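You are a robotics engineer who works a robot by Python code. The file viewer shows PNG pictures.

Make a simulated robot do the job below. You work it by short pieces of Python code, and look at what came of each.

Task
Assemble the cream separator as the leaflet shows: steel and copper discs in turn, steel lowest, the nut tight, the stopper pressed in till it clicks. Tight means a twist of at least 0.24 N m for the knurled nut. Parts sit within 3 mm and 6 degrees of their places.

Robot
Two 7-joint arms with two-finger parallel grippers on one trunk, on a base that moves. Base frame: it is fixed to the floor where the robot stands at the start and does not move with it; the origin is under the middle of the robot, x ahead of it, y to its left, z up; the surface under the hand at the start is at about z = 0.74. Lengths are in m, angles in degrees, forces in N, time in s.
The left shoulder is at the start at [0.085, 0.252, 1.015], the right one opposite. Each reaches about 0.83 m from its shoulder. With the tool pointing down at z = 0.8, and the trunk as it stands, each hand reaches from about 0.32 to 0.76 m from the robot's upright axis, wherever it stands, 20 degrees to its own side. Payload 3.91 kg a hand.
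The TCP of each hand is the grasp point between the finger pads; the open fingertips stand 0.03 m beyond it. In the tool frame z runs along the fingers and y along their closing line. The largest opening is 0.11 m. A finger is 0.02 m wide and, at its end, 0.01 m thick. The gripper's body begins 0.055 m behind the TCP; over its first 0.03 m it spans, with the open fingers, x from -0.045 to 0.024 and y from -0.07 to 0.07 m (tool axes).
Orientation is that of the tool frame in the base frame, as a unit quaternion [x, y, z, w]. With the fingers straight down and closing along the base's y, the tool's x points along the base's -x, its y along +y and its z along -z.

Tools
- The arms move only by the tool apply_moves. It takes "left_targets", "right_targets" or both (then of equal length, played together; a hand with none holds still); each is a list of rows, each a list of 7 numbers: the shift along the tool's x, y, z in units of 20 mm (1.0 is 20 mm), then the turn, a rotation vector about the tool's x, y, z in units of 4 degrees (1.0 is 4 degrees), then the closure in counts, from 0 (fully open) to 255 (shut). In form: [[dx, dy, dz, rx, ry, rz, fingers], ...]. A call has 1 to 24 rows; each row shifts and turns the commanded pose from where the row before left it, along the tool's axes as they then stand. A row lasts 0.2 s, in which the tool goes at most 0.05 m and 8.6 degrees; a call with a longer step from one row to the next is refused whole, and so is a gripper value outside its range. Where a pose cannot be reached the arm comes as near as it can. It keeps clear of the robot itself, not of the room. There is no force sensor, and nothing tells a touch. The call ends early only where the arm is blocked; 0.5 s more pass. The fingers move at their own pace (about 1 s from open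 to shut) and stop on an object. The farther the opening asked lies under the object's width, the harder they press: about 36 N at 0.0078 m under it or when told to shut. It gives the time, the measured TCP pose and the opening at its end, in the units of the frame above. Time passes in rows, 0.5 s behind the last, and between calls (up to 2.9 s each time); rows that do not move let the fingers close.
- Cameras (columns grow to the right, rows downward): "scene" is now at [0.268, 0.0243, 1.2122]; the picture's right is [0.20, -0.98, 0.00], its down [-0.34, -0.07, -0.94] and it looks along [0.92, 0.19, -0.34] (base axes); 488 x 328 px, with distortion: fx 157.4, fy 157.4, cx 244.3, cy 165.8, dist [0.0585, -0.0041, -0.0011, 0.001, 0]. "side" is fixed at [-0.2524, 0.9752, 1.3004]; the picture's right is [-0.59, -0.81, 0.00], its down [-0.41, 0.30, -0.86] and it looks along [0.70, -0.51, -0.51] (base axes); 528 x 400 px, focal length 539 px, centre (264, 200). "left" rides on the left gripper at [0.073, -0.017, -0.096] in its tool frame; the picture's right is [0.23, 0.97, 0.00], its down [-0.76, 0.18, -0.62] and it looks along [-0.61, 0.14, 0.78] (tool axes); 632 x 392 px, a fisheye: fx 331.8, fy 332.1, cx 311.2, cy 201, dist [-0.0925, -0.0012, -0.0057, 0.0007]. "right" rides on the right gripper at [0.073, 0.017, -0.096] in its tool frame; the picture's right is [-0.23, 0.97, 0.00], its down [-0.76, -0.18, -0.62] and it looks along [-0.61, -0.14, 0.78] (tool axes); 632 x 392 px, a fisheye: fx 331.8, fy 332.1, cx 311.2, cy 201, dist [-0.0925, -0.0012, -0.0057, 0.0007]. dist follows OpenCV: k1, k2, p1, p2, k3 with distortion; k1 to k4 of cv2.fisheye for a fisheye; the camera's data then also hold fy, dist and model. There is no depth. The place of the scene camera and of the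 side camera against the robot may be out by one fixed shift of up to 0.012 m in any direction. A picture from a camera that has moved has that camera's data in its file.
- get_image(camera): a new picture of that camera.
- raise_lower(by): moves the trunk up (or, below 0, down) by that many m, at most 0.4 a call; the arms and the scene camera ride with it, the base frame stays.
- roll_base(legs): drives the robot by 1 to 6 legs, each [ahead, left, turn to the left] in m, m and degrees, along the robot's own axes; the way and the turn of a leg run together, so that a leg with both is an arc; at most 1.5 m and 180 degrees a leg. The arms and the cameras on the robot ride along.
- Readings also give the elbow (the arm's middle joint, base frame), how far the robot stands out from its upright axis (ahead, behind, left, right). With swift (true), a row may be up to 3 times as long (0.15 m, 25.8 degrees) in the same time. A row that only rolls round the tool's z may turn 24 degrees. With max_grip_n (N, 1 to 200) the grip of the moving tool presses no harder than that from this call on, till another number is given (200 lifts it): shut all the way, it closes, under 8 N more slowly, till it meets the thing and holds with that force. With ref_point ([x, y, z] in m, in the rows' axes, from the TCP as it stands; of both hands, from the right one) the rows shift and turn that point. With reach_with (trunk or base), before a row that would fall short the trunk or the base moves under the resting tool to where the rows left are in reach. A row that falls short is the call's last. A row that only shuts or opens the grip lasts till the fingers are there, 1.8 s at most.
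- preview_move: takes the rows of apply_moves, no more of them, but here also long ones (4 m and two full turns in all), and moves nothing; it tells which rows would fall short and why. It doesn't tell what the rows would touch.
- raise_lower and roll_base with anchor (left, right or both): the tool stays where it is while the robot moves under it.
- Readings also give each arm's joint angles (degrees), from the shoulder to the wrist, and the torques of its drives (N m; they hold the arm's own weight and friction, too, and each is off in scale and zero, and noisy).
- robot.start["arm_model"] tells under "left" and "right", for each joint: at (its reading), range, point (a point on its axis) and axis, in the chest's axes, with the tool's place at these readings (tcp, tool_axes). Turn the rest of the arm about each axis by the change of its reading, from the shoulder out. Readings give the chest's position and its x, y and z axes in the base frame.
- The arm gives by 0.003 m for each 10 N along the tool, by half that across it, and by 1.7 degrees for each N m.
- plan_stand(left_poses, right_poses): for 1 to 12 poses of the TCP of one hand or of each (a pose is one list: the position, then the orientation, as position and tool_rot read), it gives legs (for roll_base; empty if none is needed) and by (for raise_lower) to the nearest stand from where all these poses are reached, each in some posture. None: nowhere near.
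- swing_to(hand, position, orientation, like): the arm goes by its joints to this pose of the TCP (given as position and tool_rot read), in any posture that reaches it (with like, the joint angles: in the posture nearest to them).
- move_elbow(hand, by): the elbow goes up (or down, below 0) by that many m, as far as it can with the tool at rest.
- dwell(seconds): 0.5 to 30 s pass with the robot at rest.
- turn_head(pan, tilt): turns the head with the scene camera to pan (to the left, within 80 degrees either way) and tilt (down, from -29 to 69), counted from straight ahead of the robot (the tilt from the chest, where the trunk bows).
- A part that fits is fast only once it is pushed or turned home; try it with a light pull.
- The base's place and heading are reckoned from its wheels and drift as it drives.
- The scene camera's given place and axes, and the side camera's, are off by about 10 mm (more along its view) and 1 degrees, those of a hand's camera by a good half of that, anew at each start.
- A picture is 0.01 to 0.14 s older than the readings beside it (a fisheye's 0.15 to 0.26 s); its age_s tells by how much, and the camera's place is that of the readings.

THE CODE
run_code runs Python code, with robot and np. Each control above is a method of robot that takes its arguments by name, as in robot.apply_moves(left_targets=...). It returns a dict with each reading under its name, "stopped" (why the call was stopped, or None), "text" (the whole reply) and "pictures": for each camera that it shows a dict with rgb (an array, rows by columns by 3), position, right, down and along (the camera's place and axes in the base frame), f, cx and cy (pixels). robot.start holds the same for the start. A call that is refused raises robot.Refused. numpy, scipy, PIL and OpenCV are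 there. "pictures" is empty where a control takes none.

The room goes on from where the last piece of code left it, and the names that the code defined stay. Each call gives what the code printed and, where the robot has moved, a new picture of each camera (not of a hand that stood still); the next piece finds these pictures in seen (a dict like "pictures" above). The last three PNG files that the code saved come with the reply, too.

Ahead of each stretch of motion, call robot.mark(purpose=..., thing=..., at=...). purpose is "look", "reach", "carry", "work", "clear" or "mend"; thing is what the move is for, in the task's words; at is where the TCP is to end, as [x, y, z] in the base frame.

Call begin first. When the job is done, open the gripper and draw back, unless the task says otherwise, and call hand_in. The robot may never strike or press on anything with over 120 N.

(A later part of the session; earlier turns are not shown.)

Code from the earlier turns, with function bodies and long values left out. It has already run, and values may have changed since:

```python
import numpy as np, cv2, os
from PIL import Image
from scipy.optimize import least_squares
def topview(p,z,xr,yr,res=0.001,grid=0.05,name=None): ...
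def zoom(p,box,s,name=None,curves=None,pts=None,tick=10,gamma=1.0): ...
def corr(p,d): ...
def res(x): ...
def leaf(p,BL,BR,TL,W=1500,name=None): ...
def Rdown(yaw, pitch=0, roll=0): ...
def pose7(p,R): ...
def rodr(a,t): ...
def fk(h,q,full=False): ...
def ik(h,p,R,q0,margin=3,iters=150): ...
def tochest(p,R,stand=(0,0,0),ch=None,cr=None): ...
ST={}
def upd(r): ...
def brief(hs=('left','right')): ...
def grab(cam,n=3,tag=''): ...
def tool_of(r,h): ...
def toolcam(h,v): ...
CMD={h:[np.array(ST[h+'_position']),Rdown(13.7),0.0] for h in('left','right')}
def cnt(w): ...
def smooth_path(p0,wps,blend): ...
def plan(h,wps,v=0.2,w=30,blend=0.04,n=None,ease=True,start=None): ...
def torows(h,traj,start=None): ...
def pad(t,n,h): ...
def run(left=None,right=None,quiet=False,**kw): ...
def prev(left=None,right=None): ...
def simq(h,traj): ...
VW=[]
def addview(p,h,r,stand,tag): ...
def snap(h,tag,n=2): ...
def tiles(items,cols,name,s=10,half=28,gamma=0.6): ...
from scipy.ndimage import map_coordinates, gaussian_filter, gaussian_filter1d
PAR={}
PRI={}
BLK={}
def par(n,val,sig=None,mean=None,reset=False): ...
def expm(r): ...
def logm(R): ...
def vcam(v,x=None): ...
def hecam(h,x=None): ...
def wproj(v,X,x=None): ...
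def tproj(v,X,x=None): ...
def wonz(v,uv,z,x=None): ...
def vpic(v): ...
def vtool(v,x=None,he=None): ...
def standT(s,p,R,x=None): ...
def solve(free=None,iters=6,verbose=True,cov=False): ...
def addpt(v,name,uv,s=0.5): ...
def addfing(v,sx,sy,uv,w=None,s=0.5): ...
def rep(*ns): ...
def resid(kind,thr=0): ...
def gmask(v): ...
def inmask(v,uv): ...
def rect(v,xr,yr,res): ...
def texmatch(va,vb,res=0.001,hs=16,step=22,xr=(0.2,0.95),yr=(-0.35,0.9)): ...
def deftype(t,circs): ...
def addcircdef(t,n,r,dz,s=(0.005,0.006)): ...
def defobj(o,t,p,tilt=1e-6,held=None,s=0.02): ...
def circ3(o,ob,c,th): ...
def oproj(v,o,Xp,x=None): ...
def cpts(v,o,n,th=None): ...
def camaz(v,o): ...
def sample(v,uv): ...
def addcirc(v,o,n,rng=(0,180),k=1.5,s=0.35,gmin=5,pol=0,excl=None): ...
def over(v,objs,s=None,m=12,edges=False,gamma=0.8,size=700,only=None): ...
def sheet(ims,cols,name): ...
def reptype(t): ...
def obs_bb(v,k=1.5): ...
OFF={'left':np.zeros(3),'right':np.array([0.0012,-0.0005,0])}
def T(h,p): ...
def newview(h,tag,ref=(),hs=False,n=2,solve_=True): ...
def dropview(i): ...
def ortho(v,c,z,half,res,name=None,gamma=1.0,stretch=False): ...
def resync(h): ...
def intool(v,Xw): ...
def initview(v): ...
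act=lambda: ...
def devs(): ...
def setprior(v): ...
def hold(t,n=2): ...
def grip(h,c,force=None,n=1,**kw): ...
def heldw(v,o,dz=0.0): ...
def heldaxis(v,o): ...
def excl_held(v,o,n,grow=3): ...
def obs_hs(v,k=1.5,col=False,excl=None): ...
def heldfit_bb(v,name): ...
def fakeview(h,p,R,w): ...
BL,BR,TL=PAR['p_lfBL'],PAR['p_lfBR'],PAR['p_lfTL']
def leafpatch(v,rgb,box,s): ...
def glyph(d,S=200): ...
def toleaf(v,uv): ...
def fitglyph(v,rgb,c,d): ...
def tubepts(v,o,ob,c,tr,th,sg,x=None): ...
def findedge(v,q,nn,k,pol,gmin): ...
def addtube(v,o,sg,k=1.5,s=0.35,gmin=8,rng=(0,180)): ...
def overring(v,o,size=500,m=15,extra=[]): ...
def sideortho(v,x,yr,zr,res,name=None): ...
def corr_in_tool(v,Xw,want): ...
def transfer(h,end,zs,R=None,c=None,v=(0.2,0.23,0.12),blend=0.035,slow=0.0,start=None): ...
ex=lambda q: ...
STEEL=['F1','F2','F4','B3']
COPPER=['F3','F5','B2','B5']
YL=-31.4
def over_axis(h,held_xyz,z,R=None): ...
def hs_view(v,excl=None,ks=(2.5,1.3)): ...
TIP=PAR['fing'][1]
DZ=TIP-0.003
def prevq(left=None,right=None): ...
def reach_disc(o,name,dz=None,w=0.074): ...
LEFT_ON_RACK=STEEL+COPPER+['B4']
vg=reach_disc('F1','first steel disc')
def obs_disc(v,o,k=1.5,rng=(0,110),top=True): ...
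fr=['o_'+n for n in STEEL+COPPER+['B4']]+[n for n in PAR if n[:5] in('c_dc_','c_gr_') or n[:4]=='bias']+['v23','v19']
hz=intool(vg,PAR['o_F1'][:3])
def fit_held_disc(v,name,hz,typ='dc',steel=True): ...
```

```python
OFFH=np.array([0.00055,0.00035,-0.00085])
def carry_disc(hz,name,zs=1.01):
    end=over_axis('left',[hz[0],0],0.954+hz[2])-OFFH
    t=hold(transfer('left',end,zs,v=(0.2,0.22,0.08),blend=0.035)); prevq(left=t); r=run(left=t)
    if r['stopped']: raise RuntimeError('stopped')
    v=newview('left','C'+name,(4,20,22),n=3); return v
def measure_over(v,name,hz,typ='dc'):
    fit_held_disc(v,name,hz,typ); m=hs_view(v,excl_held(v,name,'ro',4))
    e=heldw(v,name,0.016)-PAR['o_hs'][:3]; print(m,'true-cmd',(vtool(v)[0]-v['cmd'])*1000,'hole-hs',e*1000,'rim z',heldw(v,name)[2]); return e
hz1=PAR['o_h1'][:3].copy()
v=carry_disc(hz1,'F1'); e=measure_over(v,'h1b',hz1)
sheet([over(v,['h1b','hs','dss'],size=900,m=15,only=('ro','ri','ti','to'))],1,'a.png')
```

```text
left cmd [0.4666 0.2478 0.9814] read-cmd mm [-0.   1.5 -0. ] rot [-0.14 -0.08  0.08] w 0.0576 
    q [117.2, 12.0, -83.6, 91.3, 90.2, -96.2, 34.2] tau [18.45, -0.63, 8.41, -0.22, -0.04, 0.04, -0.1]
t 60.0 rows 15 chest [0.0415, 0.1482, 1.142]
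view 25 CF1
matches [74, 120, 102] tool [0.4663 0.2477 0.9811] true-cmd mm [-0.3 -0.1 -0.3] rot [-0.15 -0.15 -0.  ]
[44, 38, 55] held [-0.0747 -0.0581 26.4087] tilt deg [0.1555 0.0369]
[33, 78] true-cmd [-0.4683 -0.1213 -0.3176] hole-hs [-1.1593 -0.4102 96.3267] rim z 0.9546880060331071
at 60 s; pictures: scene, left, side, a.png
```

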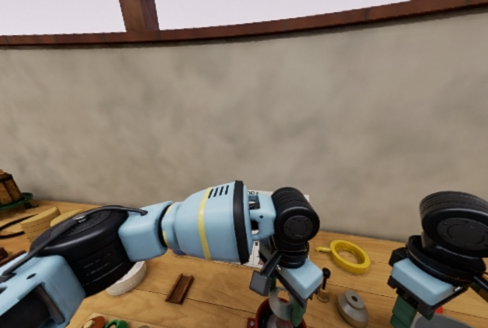

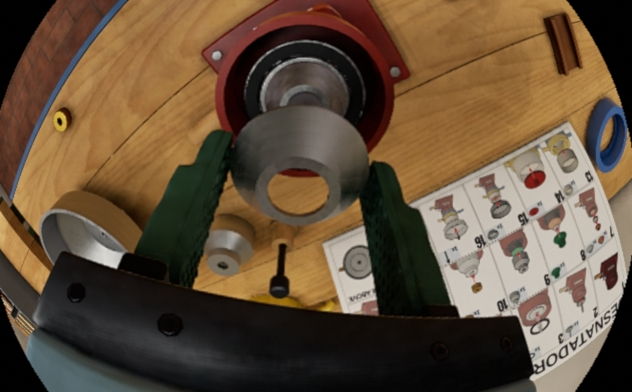

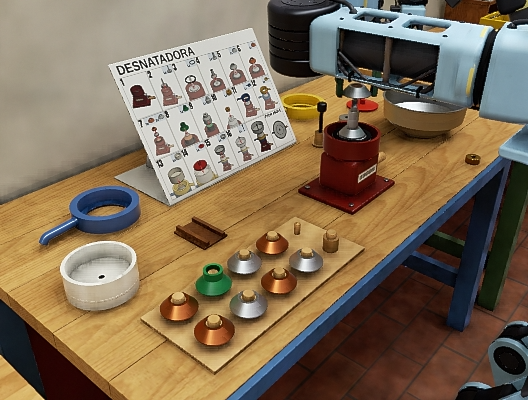

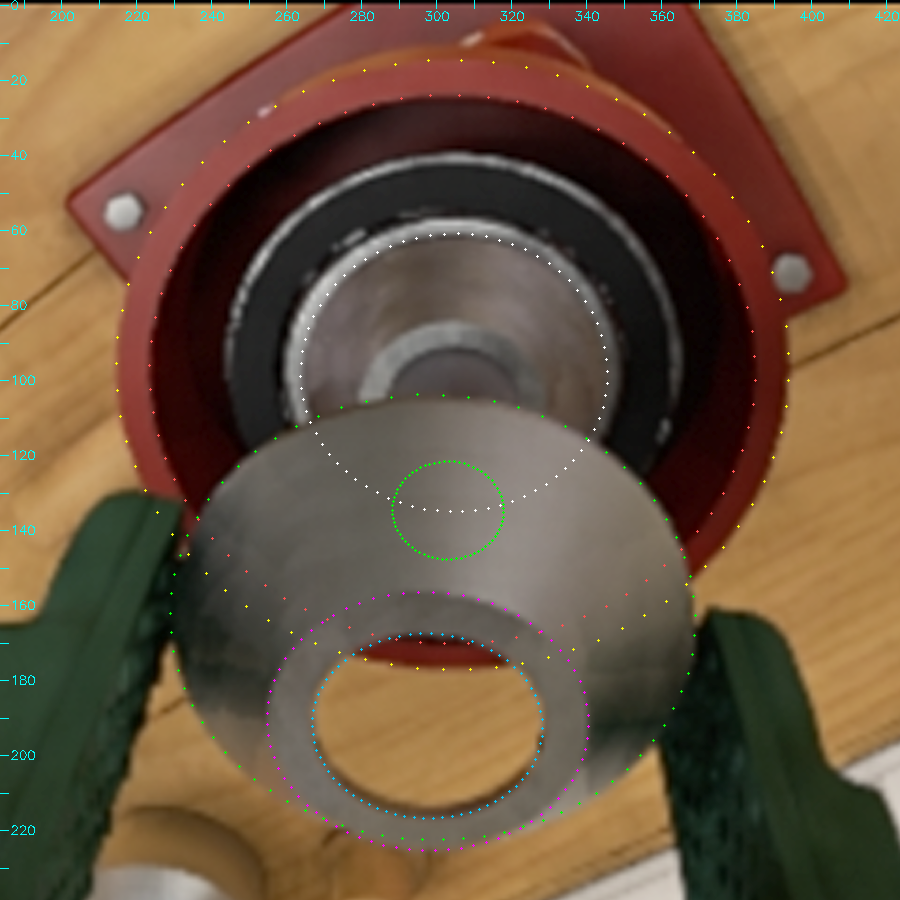

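```python
def put_disc(v,name,e,zrim,w=0.068,aim=(0.00015,0.00015)):
    z0=heldw(v,name)[2]; p=CMD['left'][0]+[aim[0]-e[0],aim[1]-e[1],0]; at=lambda z:p+[0,0,z-z0]
    t=plan('left',[(at(z0-0.012),),(at(0.916),),(at(max(0.899,zrim+0.001)),),(at(zrim+0.0004),)],v=[0.07,0.08,0.04,0.05],blend=0.001)
    r=run(left=hold(t,1),quiet=True); d=np.array(ST['left_position'])-CMD['left'][0]; print('read-cmd',d*1000,ST['stopped'])
    if r['stopped'] or d[2]>0.004: raise RuntimeError('resistance')
    r=run(left=hold([(CMD['left'][0].copy(),CMD['left'][1],cnt(w))],1),quiet=True)
    return newview('left','P'+name,(21,22,25),n=2)
def seated(v,name,z0,typ='dc'):
    print(hs_view(v,excl=lambda q:(abs(q[:,0]-298)<45)&(q[:,1]>150)),'true-cmd',(vtool(v)[0]-v['cmd'])*1000)
    defobj(name,typ,np.r_[PAR['o_hs'][:2],z0],s=0.004,tilt=0.02); PRI['o_'+name][1][:2]=0.0005
    for k in(4,2.5,1.3):
        m=[addcirc(v,name,'ro',(0,110),k,gmin=3),addcirc(v,name,'to',(0,110),k,gmin=2.5)]; solve(free=['o_'+name],verbose=False)
    print(m,'seat xy',(PAR['o_'+name]-PAR['o_hs'])[:2]*1000,'rim z',PAR['o_'+name][2],'tilt',np.degrees(PAR['o_'+name][3:]))
    vr2=dict(VW[15]); vr2['rgb']=grab('right',1)['rgb']
    sheet([over(v,[name],size=750,m=45),over(vr2,[name],size=750,m=25)],2,'a.png')
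vp=put_disc(v,'h1b',e,0.874); seated(vp,'s1',0.872)
```

```text
read-cmd [ 0.6434  0.2414 -0.5258] None
view 26 Ph1b
matches [96, 94, 93] tool [0.4682 0.2485 0.9008] true-cmd mm [ 0.3  0.1 -0.3] rot [-0.18 -0.2   0.02]
[39, 75] true-cmd [ 0.2408  0.1572 -0.3429]
[72, 46] seat xy [1.1023 0.3654] rim z 0.8706371966973986 tilt [-0.3745 -0.5153]
at 63 s; pictures: scene, left, side, a.png
```

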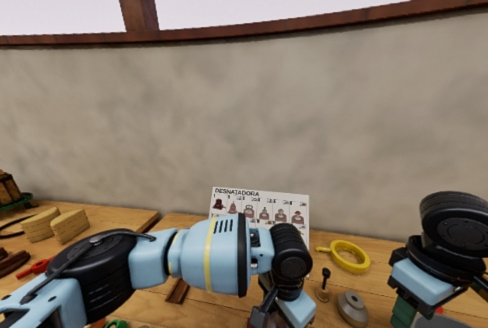

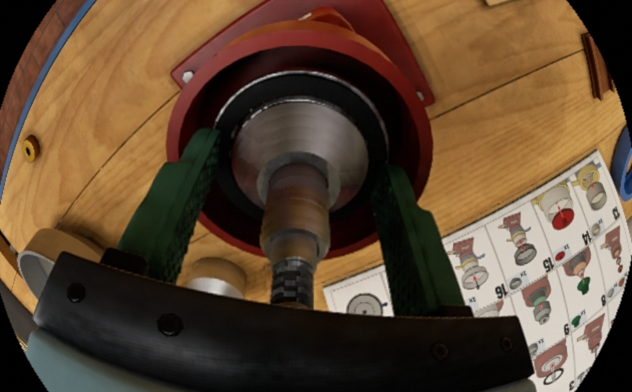

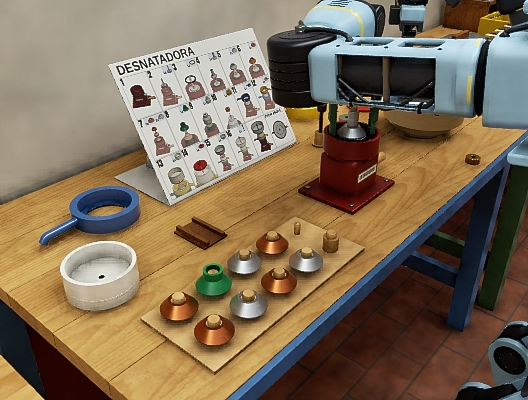

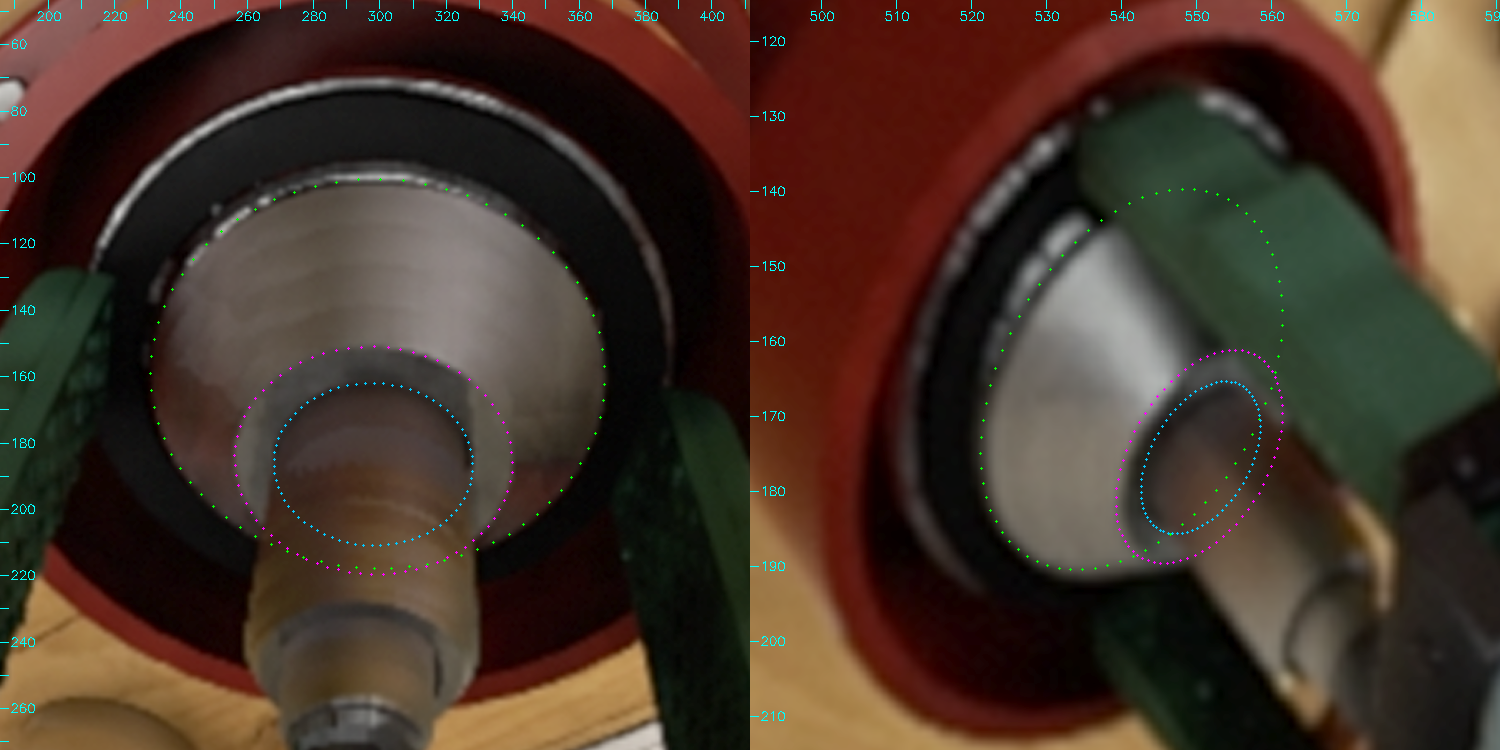

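```python
def seated(v,name,z0,typ='dc',show=True):
    print(hs_view(v,excl=lambda q:(abs(q[:,0]-298)<45)&(q[:,1]>150)),'true-cmd',(vtool(v)[0]-v['cmd'])*1000)
    defobj(name,typ,np.r_[PAR['o_hs'][:2],z0],s=0.004,tilt=0.02); PRI['o_'+name][1][:2]=0.001
    vr2=dict(VW[15]); vr2['rgb']=grab('right',2)['rgb']; vr2.pop('f32',None)
    for k in(3.5,2.5,1.3):
        m=[addcirc(v,name,'ro',(30,110),k,gmin=3),addcirc(v,name,'to',(0,110),k,gmin=2.5)]
        if k<3: m.append(addcirc(vr2,name,'ro',(0,50),1.2,gmin=4))
        solve(free=['o_'+name],verbose=False)
    print(m,'seat xy',(PAR['o_'+name]-PAR['o_hs'])[:2]*1000,'rim z',PAR['o_'+name][2].round(4),'tilt',np.degrees(PAR['o_'+name][3:]))
    if show: sheet([over(v,[name],size=600,m=45),over(vr2,[name],size=600,m=25)],2,'a.png')
seated(vp,'s1',0.8715,show=False)
LEFT_ON_RACK.remove('F1')
def take_disc(o,name,zend):
    vg=reach_disc(o,name); hz=intool(vg,PAR['o_'+o][:3]); want=np.array([0,0,TIP-0.0035]); d=hz-want
    if np.abs(d).max()>0.003: raise RuntimeError('disc off %s'%d)
    robot.mark(purpose='carry',thing=name,at=[0.4677,0.248,zend])
    t=[]; p=CMD['left'][0]
    if abs(d[2])>0.001 or np.hypot(*d[:2])>0.0012:
        p=p+vtool(vg)[1]@d; t=[(p,CMD['left'][1],CMD['left'][2])]*2; hz=want.copy(); print('corrected')
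    run(left=t+[(p,CMD['left'][1],255.)],max_grip_n=10,quiet=True); print('width',ST['left_grip_width'])
    if not 0.054<ST['left_grip_width']<0.061: raise RuntimeError('grip')
    LEFT_ON_RACK.remove(o); return hz
def carry_disc(hz,name,zs=1.01):
    end=over_axis('left',[hz[0],0],0.954+hz[2])-OFFH
    t=hold(transfer('left',end,zs,v=(0.2,0.22,0.08),blend=0.035)); prevq(left=t); r=run(left=t,quiet=True)
    if r['stopped']: raise RuntimeError('stopped')
    return newview('left','C'+name,(4,20,25),n=3)
OFFH=np.array([0.0002,0.0001,-0.0004]); OFF['left']=np.array([0.0008,-0.0001,0.0004])
hz=take_disc('B2','first copper disc',0.903); v=carry_disc(hz,'B2'); e=measure_over(v,'h2',hz)
sheet([over(v,['h2','hs'],size=700,m=15,only=('ro','ri','ti','to'))],1,'a.png')
```

```text
[39, 75] true-cmd [ 0.2354  0.156  -0.3423]
[54, 46, 6] seat xy [1.3171 0.313 ] rim z 0.8704 tilt [-0.3212 -0.7784]
left cmd [0.3691 0.5199 0.7868] read-cmd mm [ 0.1 -0.4 -0.7] rot [-0.3   0.2  -0.03] w 0.0743 
    q [97.0, 56.3, -91.9, 109.3, 73.1, -76.2, 10.1] tau [14.6, 3.33, 7.83, 2.16, 0.03, -0.07, -0.02]
t 66.8 rows 18 chest [0.0417, 0.1477, 1.1412]
view 27 GB2
matches [13, 30, 19] tool [0.3695 0.5193 0.7866] true-cmd mm [ 0.4 -0.6 -0.2] rot [-0.26  0.18 -0.07]
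[[31, 31], [0, 0], [47, 40], [0], [0], [87], [0], [32]] tool [0.3695 0.5197 0.7865] true-cmd [ 0.4497 -0.2659 -0.287 ] part in tool [-0.2209  0.4349 26.5691]
width 0.0574
view 28 CB2
matches [73, 121, 139] tool [0.4678 0.2489 0.9804] true-cmd mm [ 0.8  0.9 -0.6] rot [-0.17  0.12 -0.02]
[46, 42, 50] held [ 0.0947 -0.025  26.8728] tilt deg [-0.3936  0.0254]
[31, 78] true-cmd [ 0.6383  0.874  -0.5648] hole-hs [ 0.0867  0.787  95.1704] rim z 0.9535316390170863
at 72 s; pictures: scene, left, side, a.png
```

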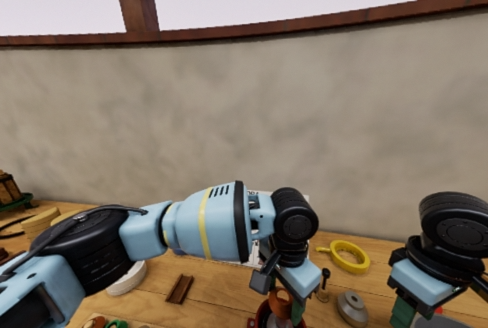

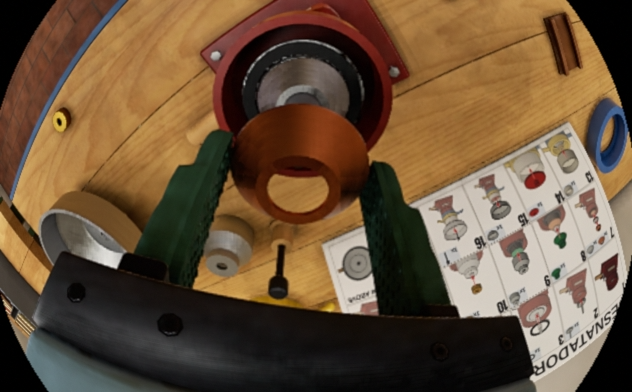

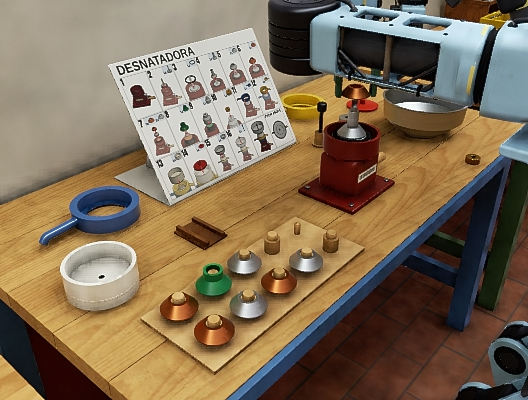

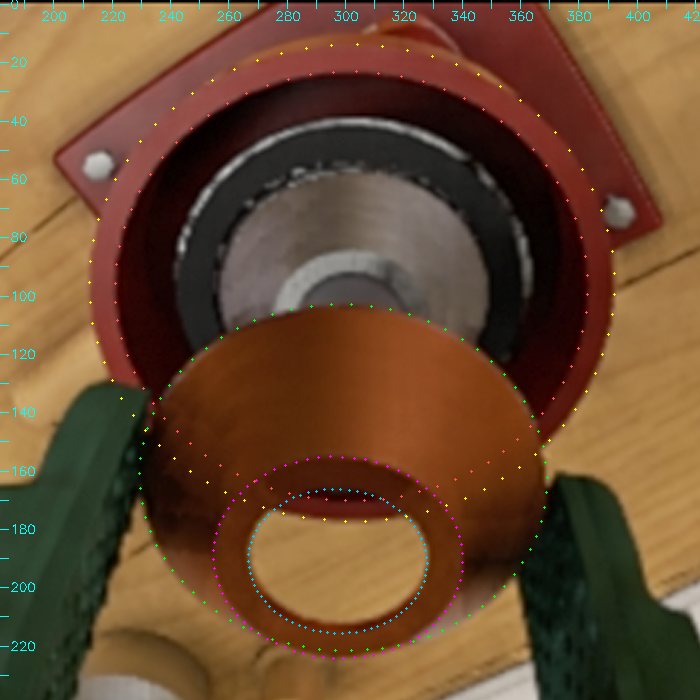

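```python
AIM=(0.0003,0.0002)
vp=put_disc(v,'h2',e,0.8755,aim=AIM); seated(vp,'s2',0.8745)
```

```text
read-cmd [0.2387 0.3695 0.3626] None
view 29 Ph2
matches [95, 95, 93] tool [0.4677 0.2477 0.9032] true-cmd mm [ 0.5  0.3 -0.1] rot [-0.24  0.01 -0.01]
[38, 75] true-cmd [ 0.4567  0.3385 -0.1035]
[54, 45, 10] seat xy [ 0.1126 -0.0748] rim z 0.8741 tilt [-0.2253 -0.3778]
at 75 s; pictures: scene, left, side, a.png
```

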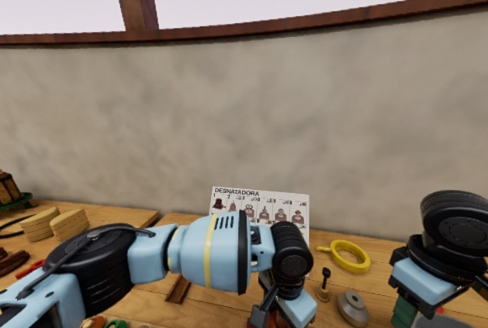

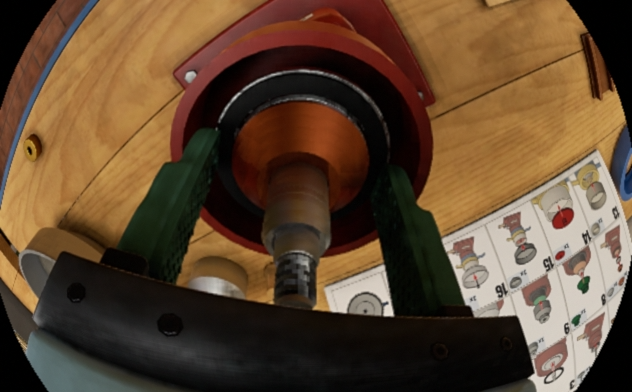

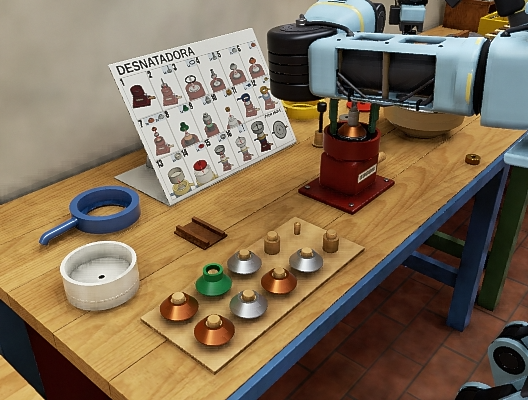

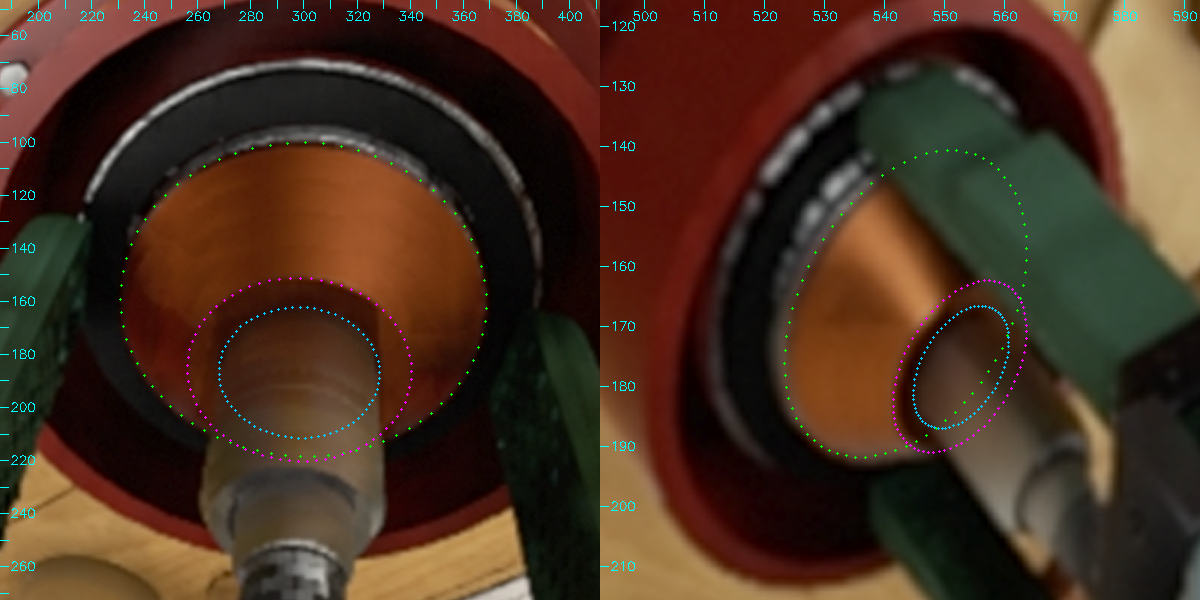

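```python
def disc_cycle(o,name,k,zrel,zseat):
    hz=take_disc(o,name,zrel+0.027); v=carry_disc(hz,o); e=measure_over(v,'h%d'%k,hz); ob=PAR['o_h%d'%k]
    if np.hypot(*e[:2])>0.003 or np.abs(ob[3:]).max()>0.035: 
        sheet([over(v,['h%d'%k,'hs'],size=800,m=15,only=('ro','ri','ti','to'))],1,'a.png'); raise RuntimeError('check the held disc')
    vp=put_disc(v,'h%d'%k,e,zrel,aim=AIM); seated(vp,'s%d'%k,zseat)
OFFH=np.array([0.0003,0.0003,-0.0004]); OFF['left']=np.array([0.0006,-0.0002,0.0002])
disc_cycle('F2','second steel disc',3,0.8783,0.877)
```

```text
left cmd [0.2963 0.5021 0.7871] read-cmd mm [ 0.4 -0.4  0.4] rot [-0.11  0.03 -0.18] w 0.0744 
    q [95.6, 63.9, -95.0, 124.8, 67.6, -75.8, 19.0] tau [11.44, 3.49, 6.94, 2.76, 0.05, -0.06, -0.02]
t 78.6 rows 18 chest [0.0429, 0.1472, 1.1389]
view 30 GF2
matches [5, 21, 7] tool [0.2967 0.5023 0.7875] true-cmd mm [0.4 0.1 0.3] rot [-0.05 -0.04 -0.19]
[[87, 43], [32, 14], [32, 26], [62], [0], [0], [34]] tool [0.2968 0.5023 0.7873] true-cmd [0.4752 0.1383 0.2126] part in tool [-0.2557 -0.3414 27.2889]
width 0.0575
view 31 CF2
matches [73, 122, 143] tool [0.4672 0.2472 0.9811] true-cmd mm [ 0.3 -0.6 -0.6] rot [ 0.02 -0.08 -0.08]
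[47, 40, 54] held [-0.2564 -0.0283 27.4797] tilt deg [ 0.0599 -0.1844]
[30, 78] true-cmd [ 0.2732 -0.5741 -0.6331] hole-hs [-0.0578 -0.8535 95.2152] rim z 0.9535764248179358
read-cmd [ 0.7239 -0.3892 -0.6125] None
view 32 Ph3
matches [97, 97, 96] tool [0.4674 0.2486 0.9064] true-cmd mm [ 0.1 -0.3 -0.4] rot [ 0.01 -0.08 -0.09]
[38, 74] true-cmd [ 0.0556 -0.3543 -0.4554]
[52, 46, 8] seat xy [0.8242 0.1255] rim z 0.8776 tilt [-0.8301 -1.4554]
at 87 s; pictures: scene, left, side, a.png
```

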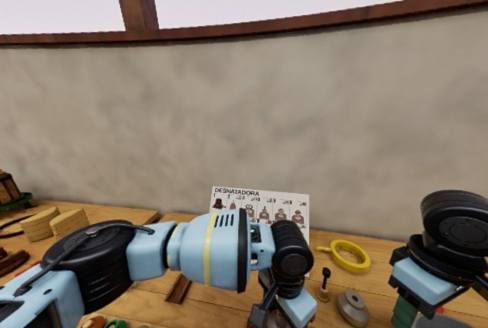

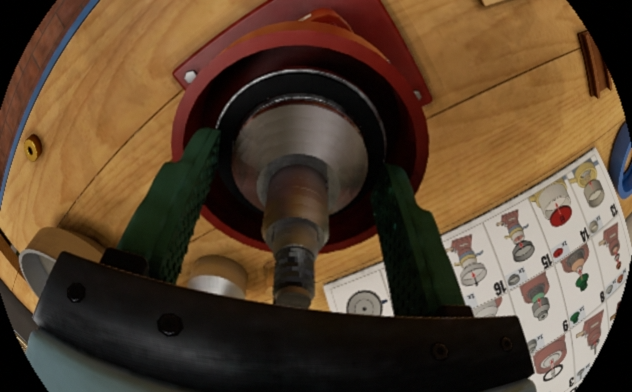

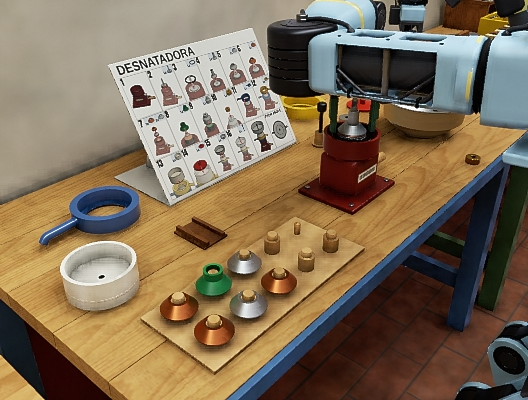

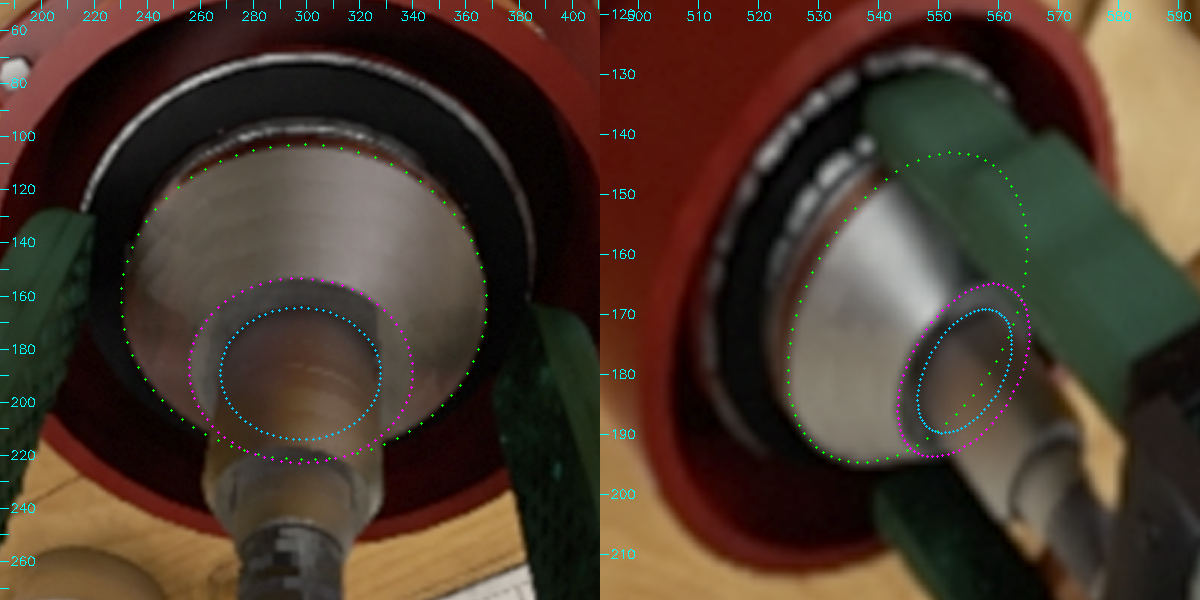

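```python
disc_cycle('F3','second copper disc',4,0.882,0.881)
```

```text
left cmd [0.2787 0.5724 0.7871] read-cmd mm [ 1.1 -0.8 -0.7] rot [ 0.22 -0.06 -0.03] w 0.0736 
    q [96.4, 73.8, -96.7, 121.8, 70.0, -70.9, 6.5] tau [10.2, 4.36, 7.2, 2.23, 0.01, -0.05, -0.02]
t 91.1 rows 19 chest [0.0414, 0.1482, 1.1427]
view 33 GF3
matches [0, 0, 0] tool [0.2788 0.5715 0.786 ] true-cmd mm [ 0.1 -0.9 -1.1] rot [ 0.26 -0.08 -0.14]
[[67, 43], [23, 6], [80], [32], [40], [36]] tool [0.2794 0.5718 0.7867] true-cmd [ 0.7343 -0.5953 -0.4661] part in tool [ 0.1666  0.1371 26.5838]
width 0.0574
view 34 CF3
matches [72, 119, 139] tool [0.4675 0.2472 0.9811] true-cmd mm [ 0.2 -0.5  0.1] rot [ 0.03  0.14 -0.14]
[47, 40, 54] held [-0.3666 -0.0567 26.6139] tilt deg [0.5727 0.0716]
[30, 78] true-cmd [ 0.1069 -0.4574  0.1303] hole-hs [ 0.3102 -0.9536 96.1375] rim z 0.9544995923739167
read-cmd [-0.3685  0.3308 -0.7842] None
view 35 Ph4
matches [102, 101, 95] tool [0.4674 0.2488 0.9088] true-cmd mm [ 0.1  0.  -0.1] rot [ 0.05  0.06 -0.17]
[38, 74] true-cmd [ 0.0281  0.01   -0.1381]
[52, 41, 11] seat xy [1.1678 0.2695] rim z 0.8802 tilt [-0.785  -1.5246]
at 100 s; pictures: scene, side, a.png
```

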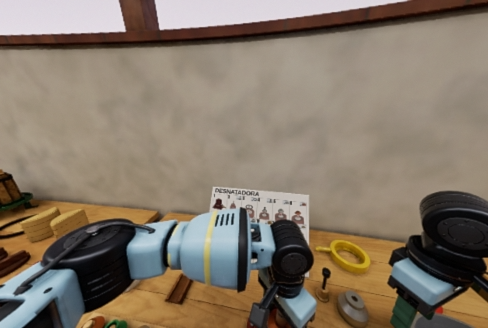

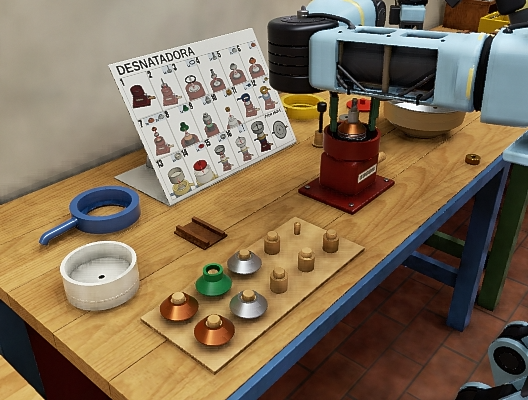

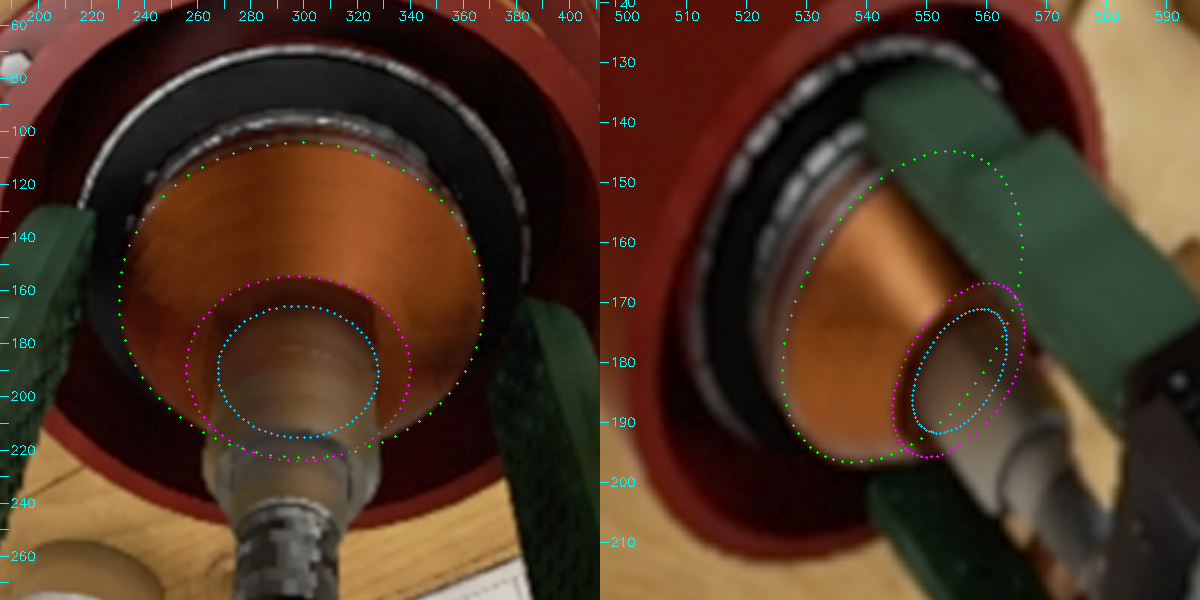

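```python
def superres(ids,box,s=4,sig=0.55,iters=60):
    pats=[leafpatch(VW[i],VW[i]['rgb'],box,s).astype(np.float32).mean(-1) for i in ids]; pats=[p/np.percentile(p,90) for p in pats]
    ref=pats[0]
    for it in range(2):
        al=[]
        for p in pats:
            M=np.eye(2,3,dtype=np.float32)
            try: _,M=cv2.findTransformECC(ref,p,M,cv2.MOTION_AFFINE,(3,80,1e-5),None,15)
            except Exception as e: continue
            al.append(cv2.warpAffine(p,M,p.shape[::-1],flags=cv2.INTER_CUBIC|cv2.WARP_INVERSE_MAP,borderMode=cv2.BORDER_REPLICATE))
        ref=np.mean(al,0).astype(np.float32)
    return ref,len(al)
box=(45,418,330,488); outs=[]
for ids in([14],[20,25,28,31,34],[21,22,26,29,32,35],[14,20,25,28,31,34,21,22,26,29,32,35]):
    m,n=superres(ids,box,5); print(n); x=m.copy()
    for it in range(25): x=x+0.9*gaussian_filter(m-gaussian_filter(x,13),13)
    outs.append(np.clip((x-0.2)/0.85,0,1))
Image.fromarray((np.vstack(outs)*255).astype(np.uint8)).save('a.png')
```

```text
1
5
6
12
at 100 s; pictures: a.png
```

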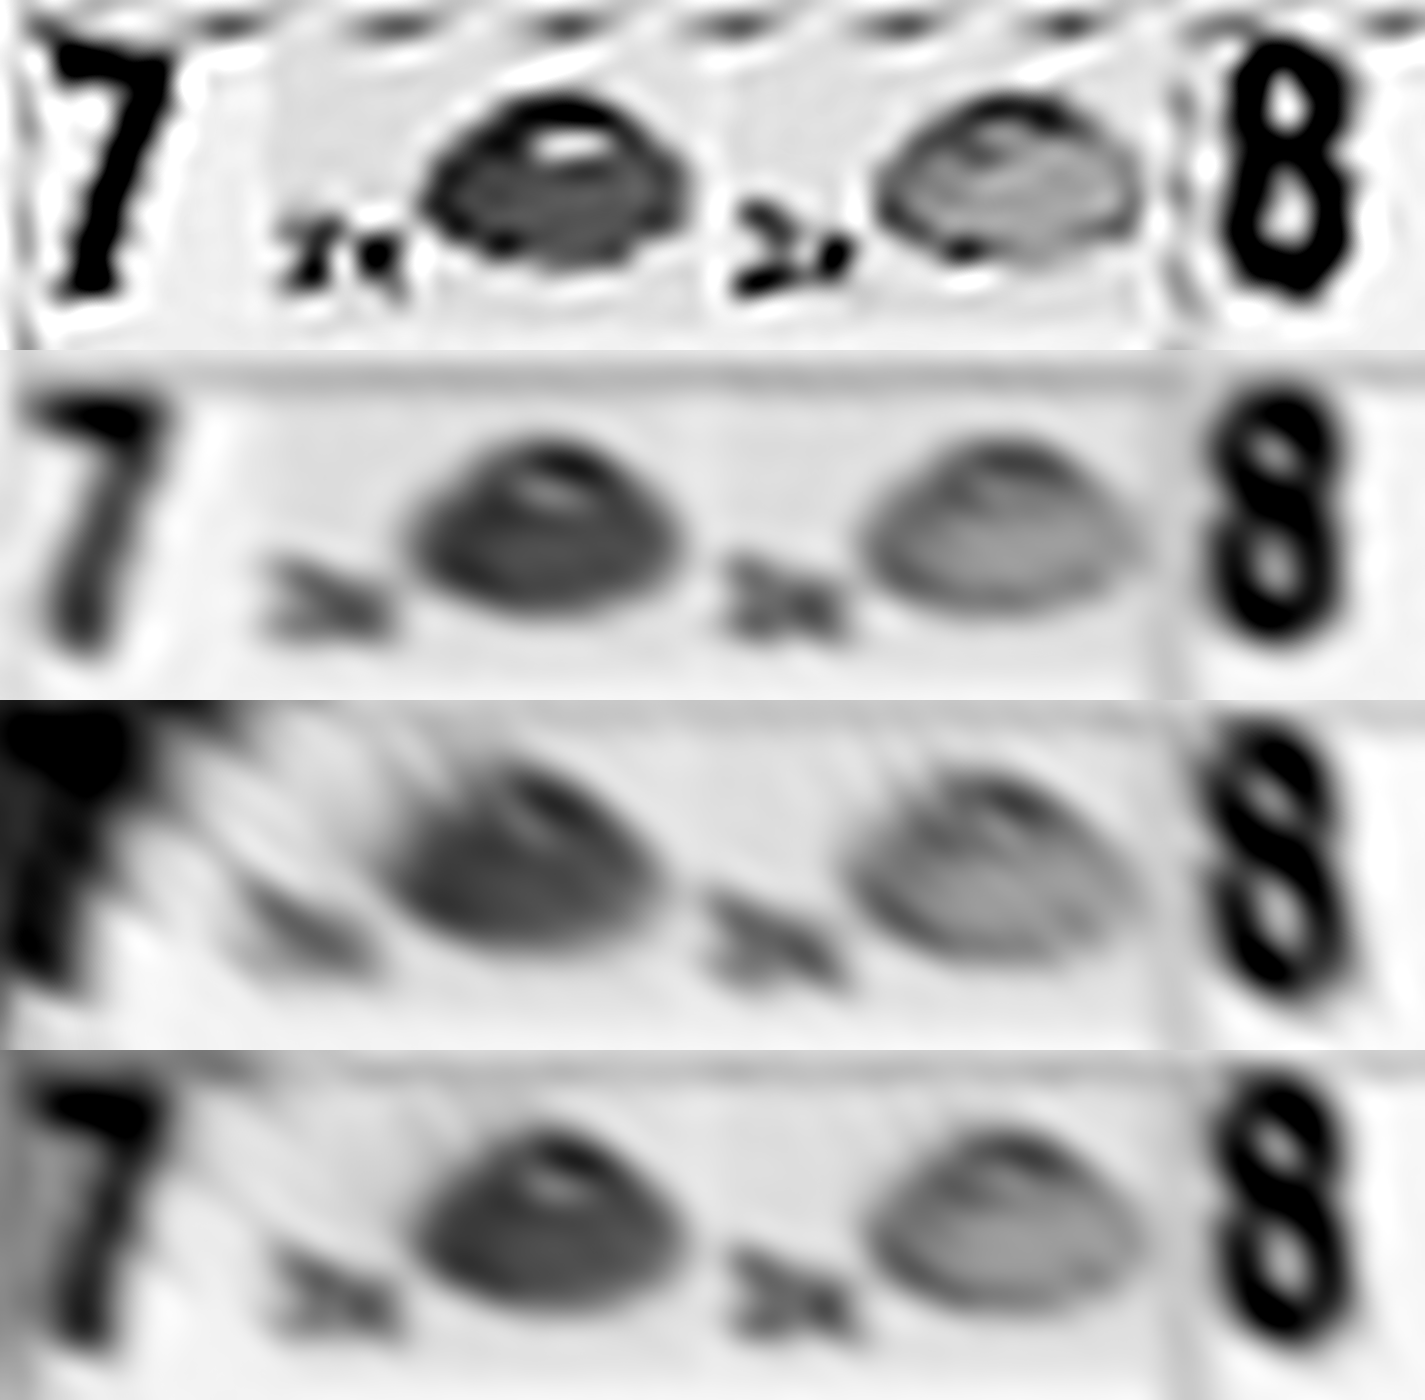

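```python
def superrgb(ids,box,s=4):
    pats=[leafpatch(VW[i],VW[i]['rgb'],box,s).astype(np.float32) for i in ids]; pats=[p/np.percentile(p,92) for p in pats]; ref=pats[0].mean(-1); al=[]
    for p in pats:
        M=np.eye(2,3,dtype=np.float32); _,M=cv2.findTransformECC(ref,p.mean(-1),M,cv2.MOTION_TRANSLATION,(3,80,1e-5),None,9)
        al.append(cv2.warpAffine(p,M,ref.shape[::-1],flags=cv2.INTER_CUBIC|cv2.WARP_INVERSE_MAP,borderMode=cv2.BORDER_REPLICATE))
    m=np.mean(al,0); x=m.copy()
    for it in range(12): x=x+0.9*gaussian_filter(m-gaussian_filter(x,(2.2*s,2.2*s,0)),(2.2*s,2.2*s,0))
    return (np.clip(x*0.92,0,1)**0.8*255).astype(np.uint8)
ids=[20,25,28,31,34]
A=superrgb(ids,(295,525,505,730),3.5); B=superrgb(ids,(530,210,740,415),3.5)
for im in(A,B):
    for y in range(0,im.shape[0],50): cv2.line(im,(0,y),(10,y),(0,0,255),1); cv2.putText(im,str(y),(12,y+4),0,0.4,(0,0,255),1)
sheet([A,B],2,'a.png')
def fitglyph2(v,c,d,sx,sy,ps=0.85):
    a=-0.01+1.02*c[0]/1499; b=1.01-1.02*c[1]/1067; q=np.round(wproj(v,BL+a*(BR-BL)+b*(TL-BL))).astype(int); S=6; n=10
    uu,vv=np.meshgrid(np.arange(q[0]-n,q[0]+n+0.01,1/S),np.arange(q[1]-n,q[1]+n+0.01,1/S)); Lc=toleaf(v,np.stack([uu,vv],-1)); I=v['rgb'][q[1]-n:q[1]+n+1,q[0]-n:q[0]+n+1].mean(-1); L0=Lc[::S,::S]
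    m=(L0[...,0]>c[0]-17)&(L0[...,0]<c[0]+10)&(abs(L0[...,1]-c[1])<15); Gm=gaussian_filter(glyph(d),8)
    def f(x):
        t=map_coordinates(Gm,[((Lc[...,1]-c[1]-x[1])/sy+0.8)*200,((Lc[...,0]-c[0]-x[0])/sx+1.15)*200],order=1); t=gaussian_filter(t,ps*S)[::S,::S][m]
        A_=np.stack([np.ones_like(t),t],1); return (A_@np.linalg.lstsq(A_,I[m],rcond=None)[0]-I[m])/I[m].std()
    s=min((least_squares(f,x0) for x0 in([0.1,0.1],[-2,1.])),key=lambda s:s.cost); return np.mean(s.fun**2)
for c in((113,466),(203,466),(432,467),(198,776)):
    print(c,{d:np.round(np.mean([fitglyph2(VW[i],c,d,15.5,15.5) for i in ids]),3) for d in'123'})
```

```text
(113, 466) {'1': np.float64(0.059), '2': np.float64(0.067), '3': np.float64(0.057)}
(203, 466) {'1': np.float64(0.038), '2': np.float64(0.048), '3': np.float64(0.046)}
(432, 467) {'1': np.float64(0.08), '2': np.float64(0.109), '3': np.float64(0.141)}
(198, 776) {'1': np.float64(0.091), '2': np.float64(0.116), '3': np.float64(0.145)}
at 100 s; pictures: a.png
```

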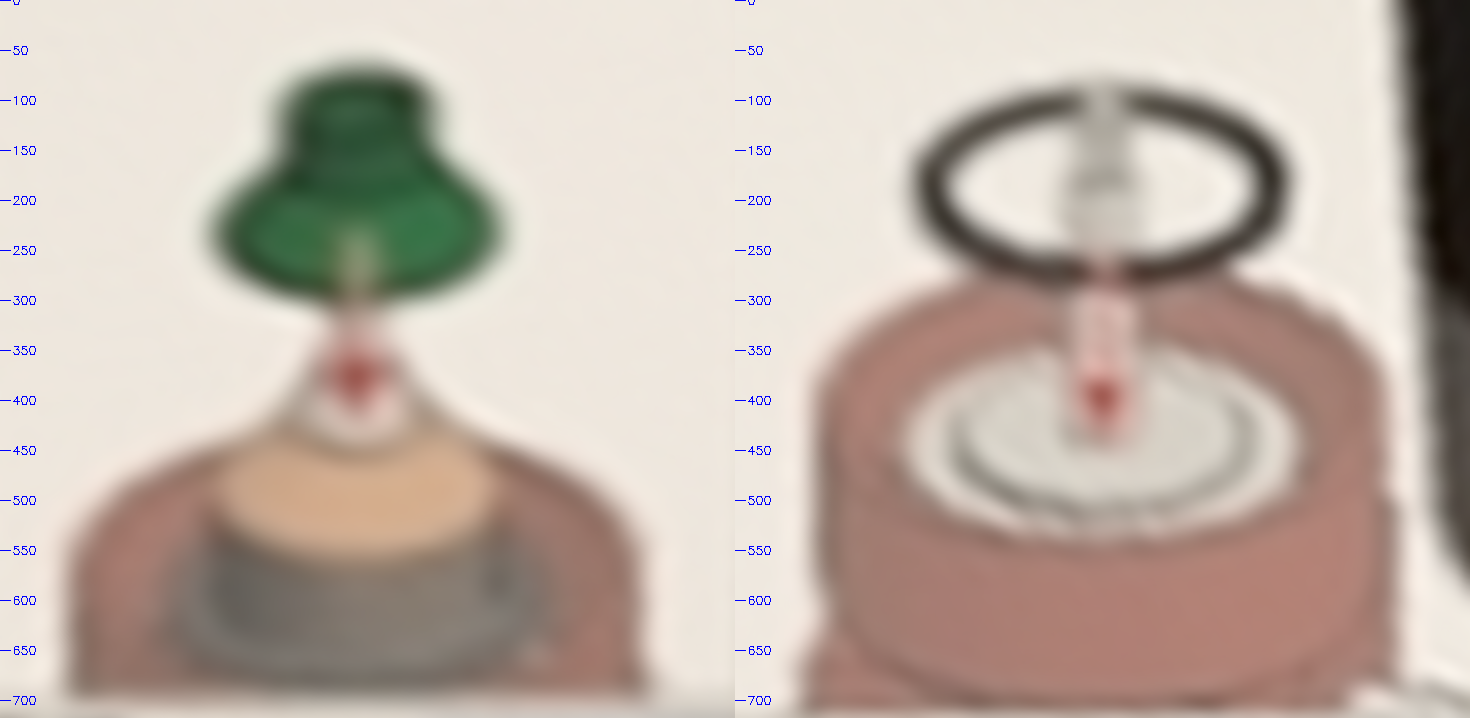

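```python
OFFH=np.array([0.0002,-0.0001,-0.0002]); AIM=(0.0002,0.0001); OFF['left']=np.array([0.0005,-0.0004,-0.0001])
disc_cycle('B3','third steel disc',5,0.885,0.8835)
```

```text
left cmd [0.3513 0.59   0.788 ] read-cmd mm [-0.2  0.5  0.3] rot [-0.22  0.06  0.19] w 0.0742 
    q [98.1, 64.7, -93.3, 106.7, 76.1, -72.9, -0.6] tau [13.43, 3.82, 8.02, 1.93, 0.06, -0.09, 0.01]
t 103.4 rows 19 chest [0.0412, 0.1463, 1.1419]
view 36 GB3
matches [3, 7, 0] tool [0.3514 0.5901 0.7889] true-cmd mm [0.1 0.2 0.9] rot [-0.16  0.08  0.14]
[[0, 0], [84, 43], [0], [32], [67]] tool [0.3516 0.5902 0.7887] true-cmd [0.2935 0.2475 0.7205] part in tool [-0.5676  0.0278 28.4725]
corrected
width 0.0577
view 37 CB3
matches [74, 122, 141] tool [0.467  0.2485 0.9805] true-cmd mm [-0.2  0.4 -0.6] rot [-0.13  0.12  0.17]
[48, 41, 55] held [-0.3951 -0.0104 27.5306] tilt deg [ 0.1802 -0.2668]
[31, 77] true-cmd [-0.3079  0.3614 -0.5914] hole-hs [-0.2328  0.3039 94.5601] rim z 0.9529216149667036
read-cmd [-0.3693  0.7015 -0.722 ] None
view 38 Ph5
matches [101, 101, 97] tool [0.4678 0.2486 0.9129] true-cmd mm [ 0.1  0.7 -0.7] rot [-0.13  0.01  0.16]
[39, 73] true-cmd [ 0.0983  0.7486 -0.666 ]
[52, 46, 6] seat xy [1.1647 0.2123] rim z 0.8832 tilt [-0.5618 -1.3553]
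at 112 s; pictures: scene, left, side, a.png
```

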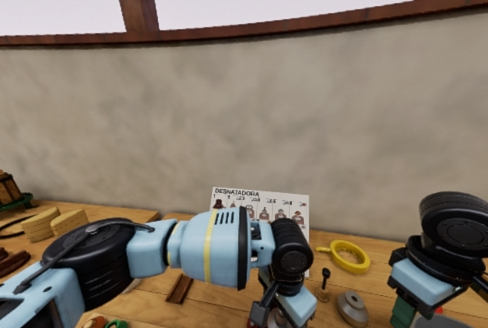

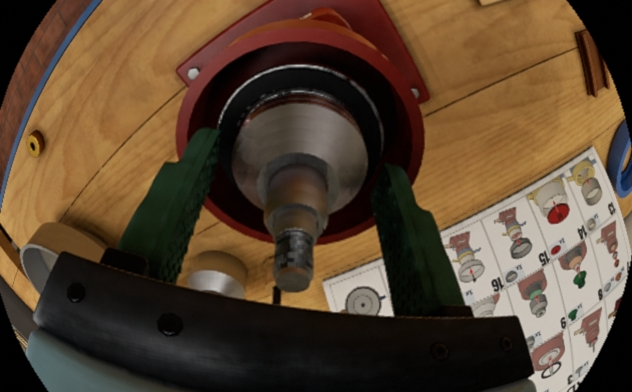

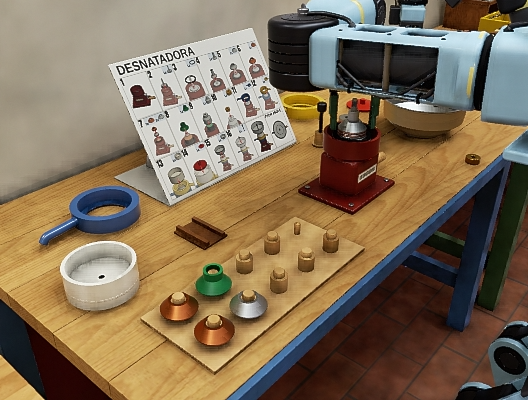

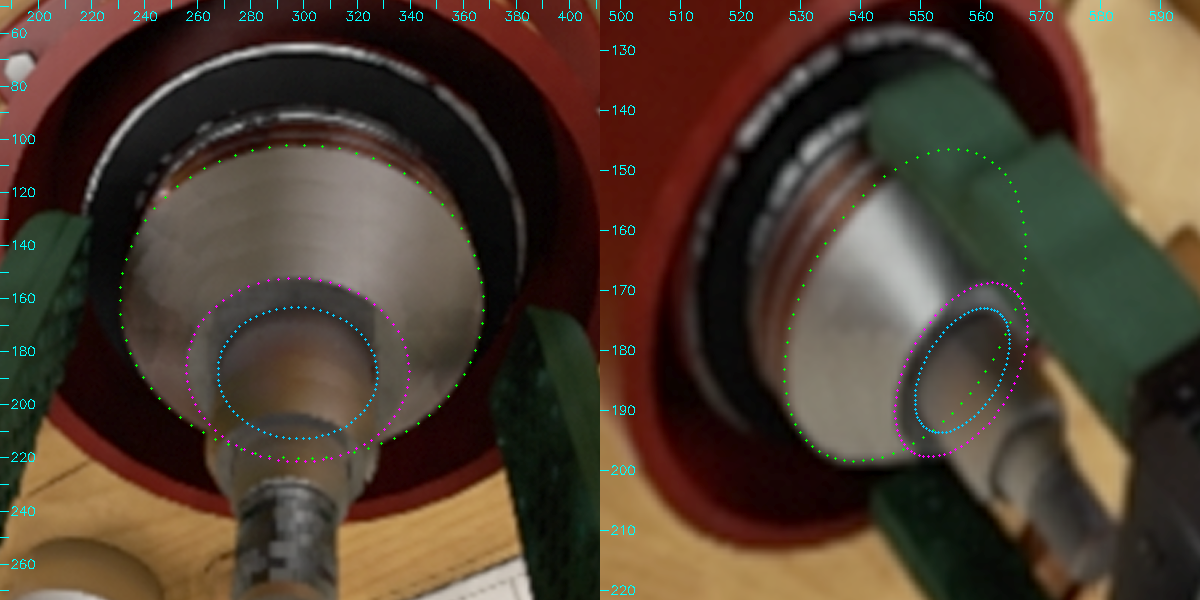

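```python
def roundtrip(o):
    g=PAR['o_'+o][:3]+[0,0,0.027]; p=CMD['left'][0]; hx,hy=PAR['o_hs'][:2]
    return plan('left',[([p[0],p[1],1.0],),([g[0],g[1],0.93],),(g,),([g[0],g[1],1.01],),([hx,hy,1.01],),([hx,hy,0.91],)],v=0.4)
for o in('B5','F4','F5','B4'):
    t=roundtrip(o); prev(left=t); q=simq('left',t); print(q[q[:,1].argmax()],q[-1])
```

```text
left 20 every row is in reach
[113.   80.  -88.   99.   89.  -88.  -26.    0.1] [113.  12. -91.  91.  86. -88.  34.   0.]
left 18 every row is in reach
[112.   87.  -88.  123.   88.  -88.   -9.    0.2] [113.  12. -91.  91.  86. -88.  34.   0.]
left 20 every row is in reach
[111.   92.  -89.  114.   88.  -86.  -22.    0.1] [113.  12. -91.  91.  86. -89.  34.   0.]
left 18 every row is in reach
[112.   75.  -88.  108.   88.  -87.  -12.    0.1] [114.  12. -91.  91.  87. -88.  34.   0.]
at 112 s; pictures: scene, side
```

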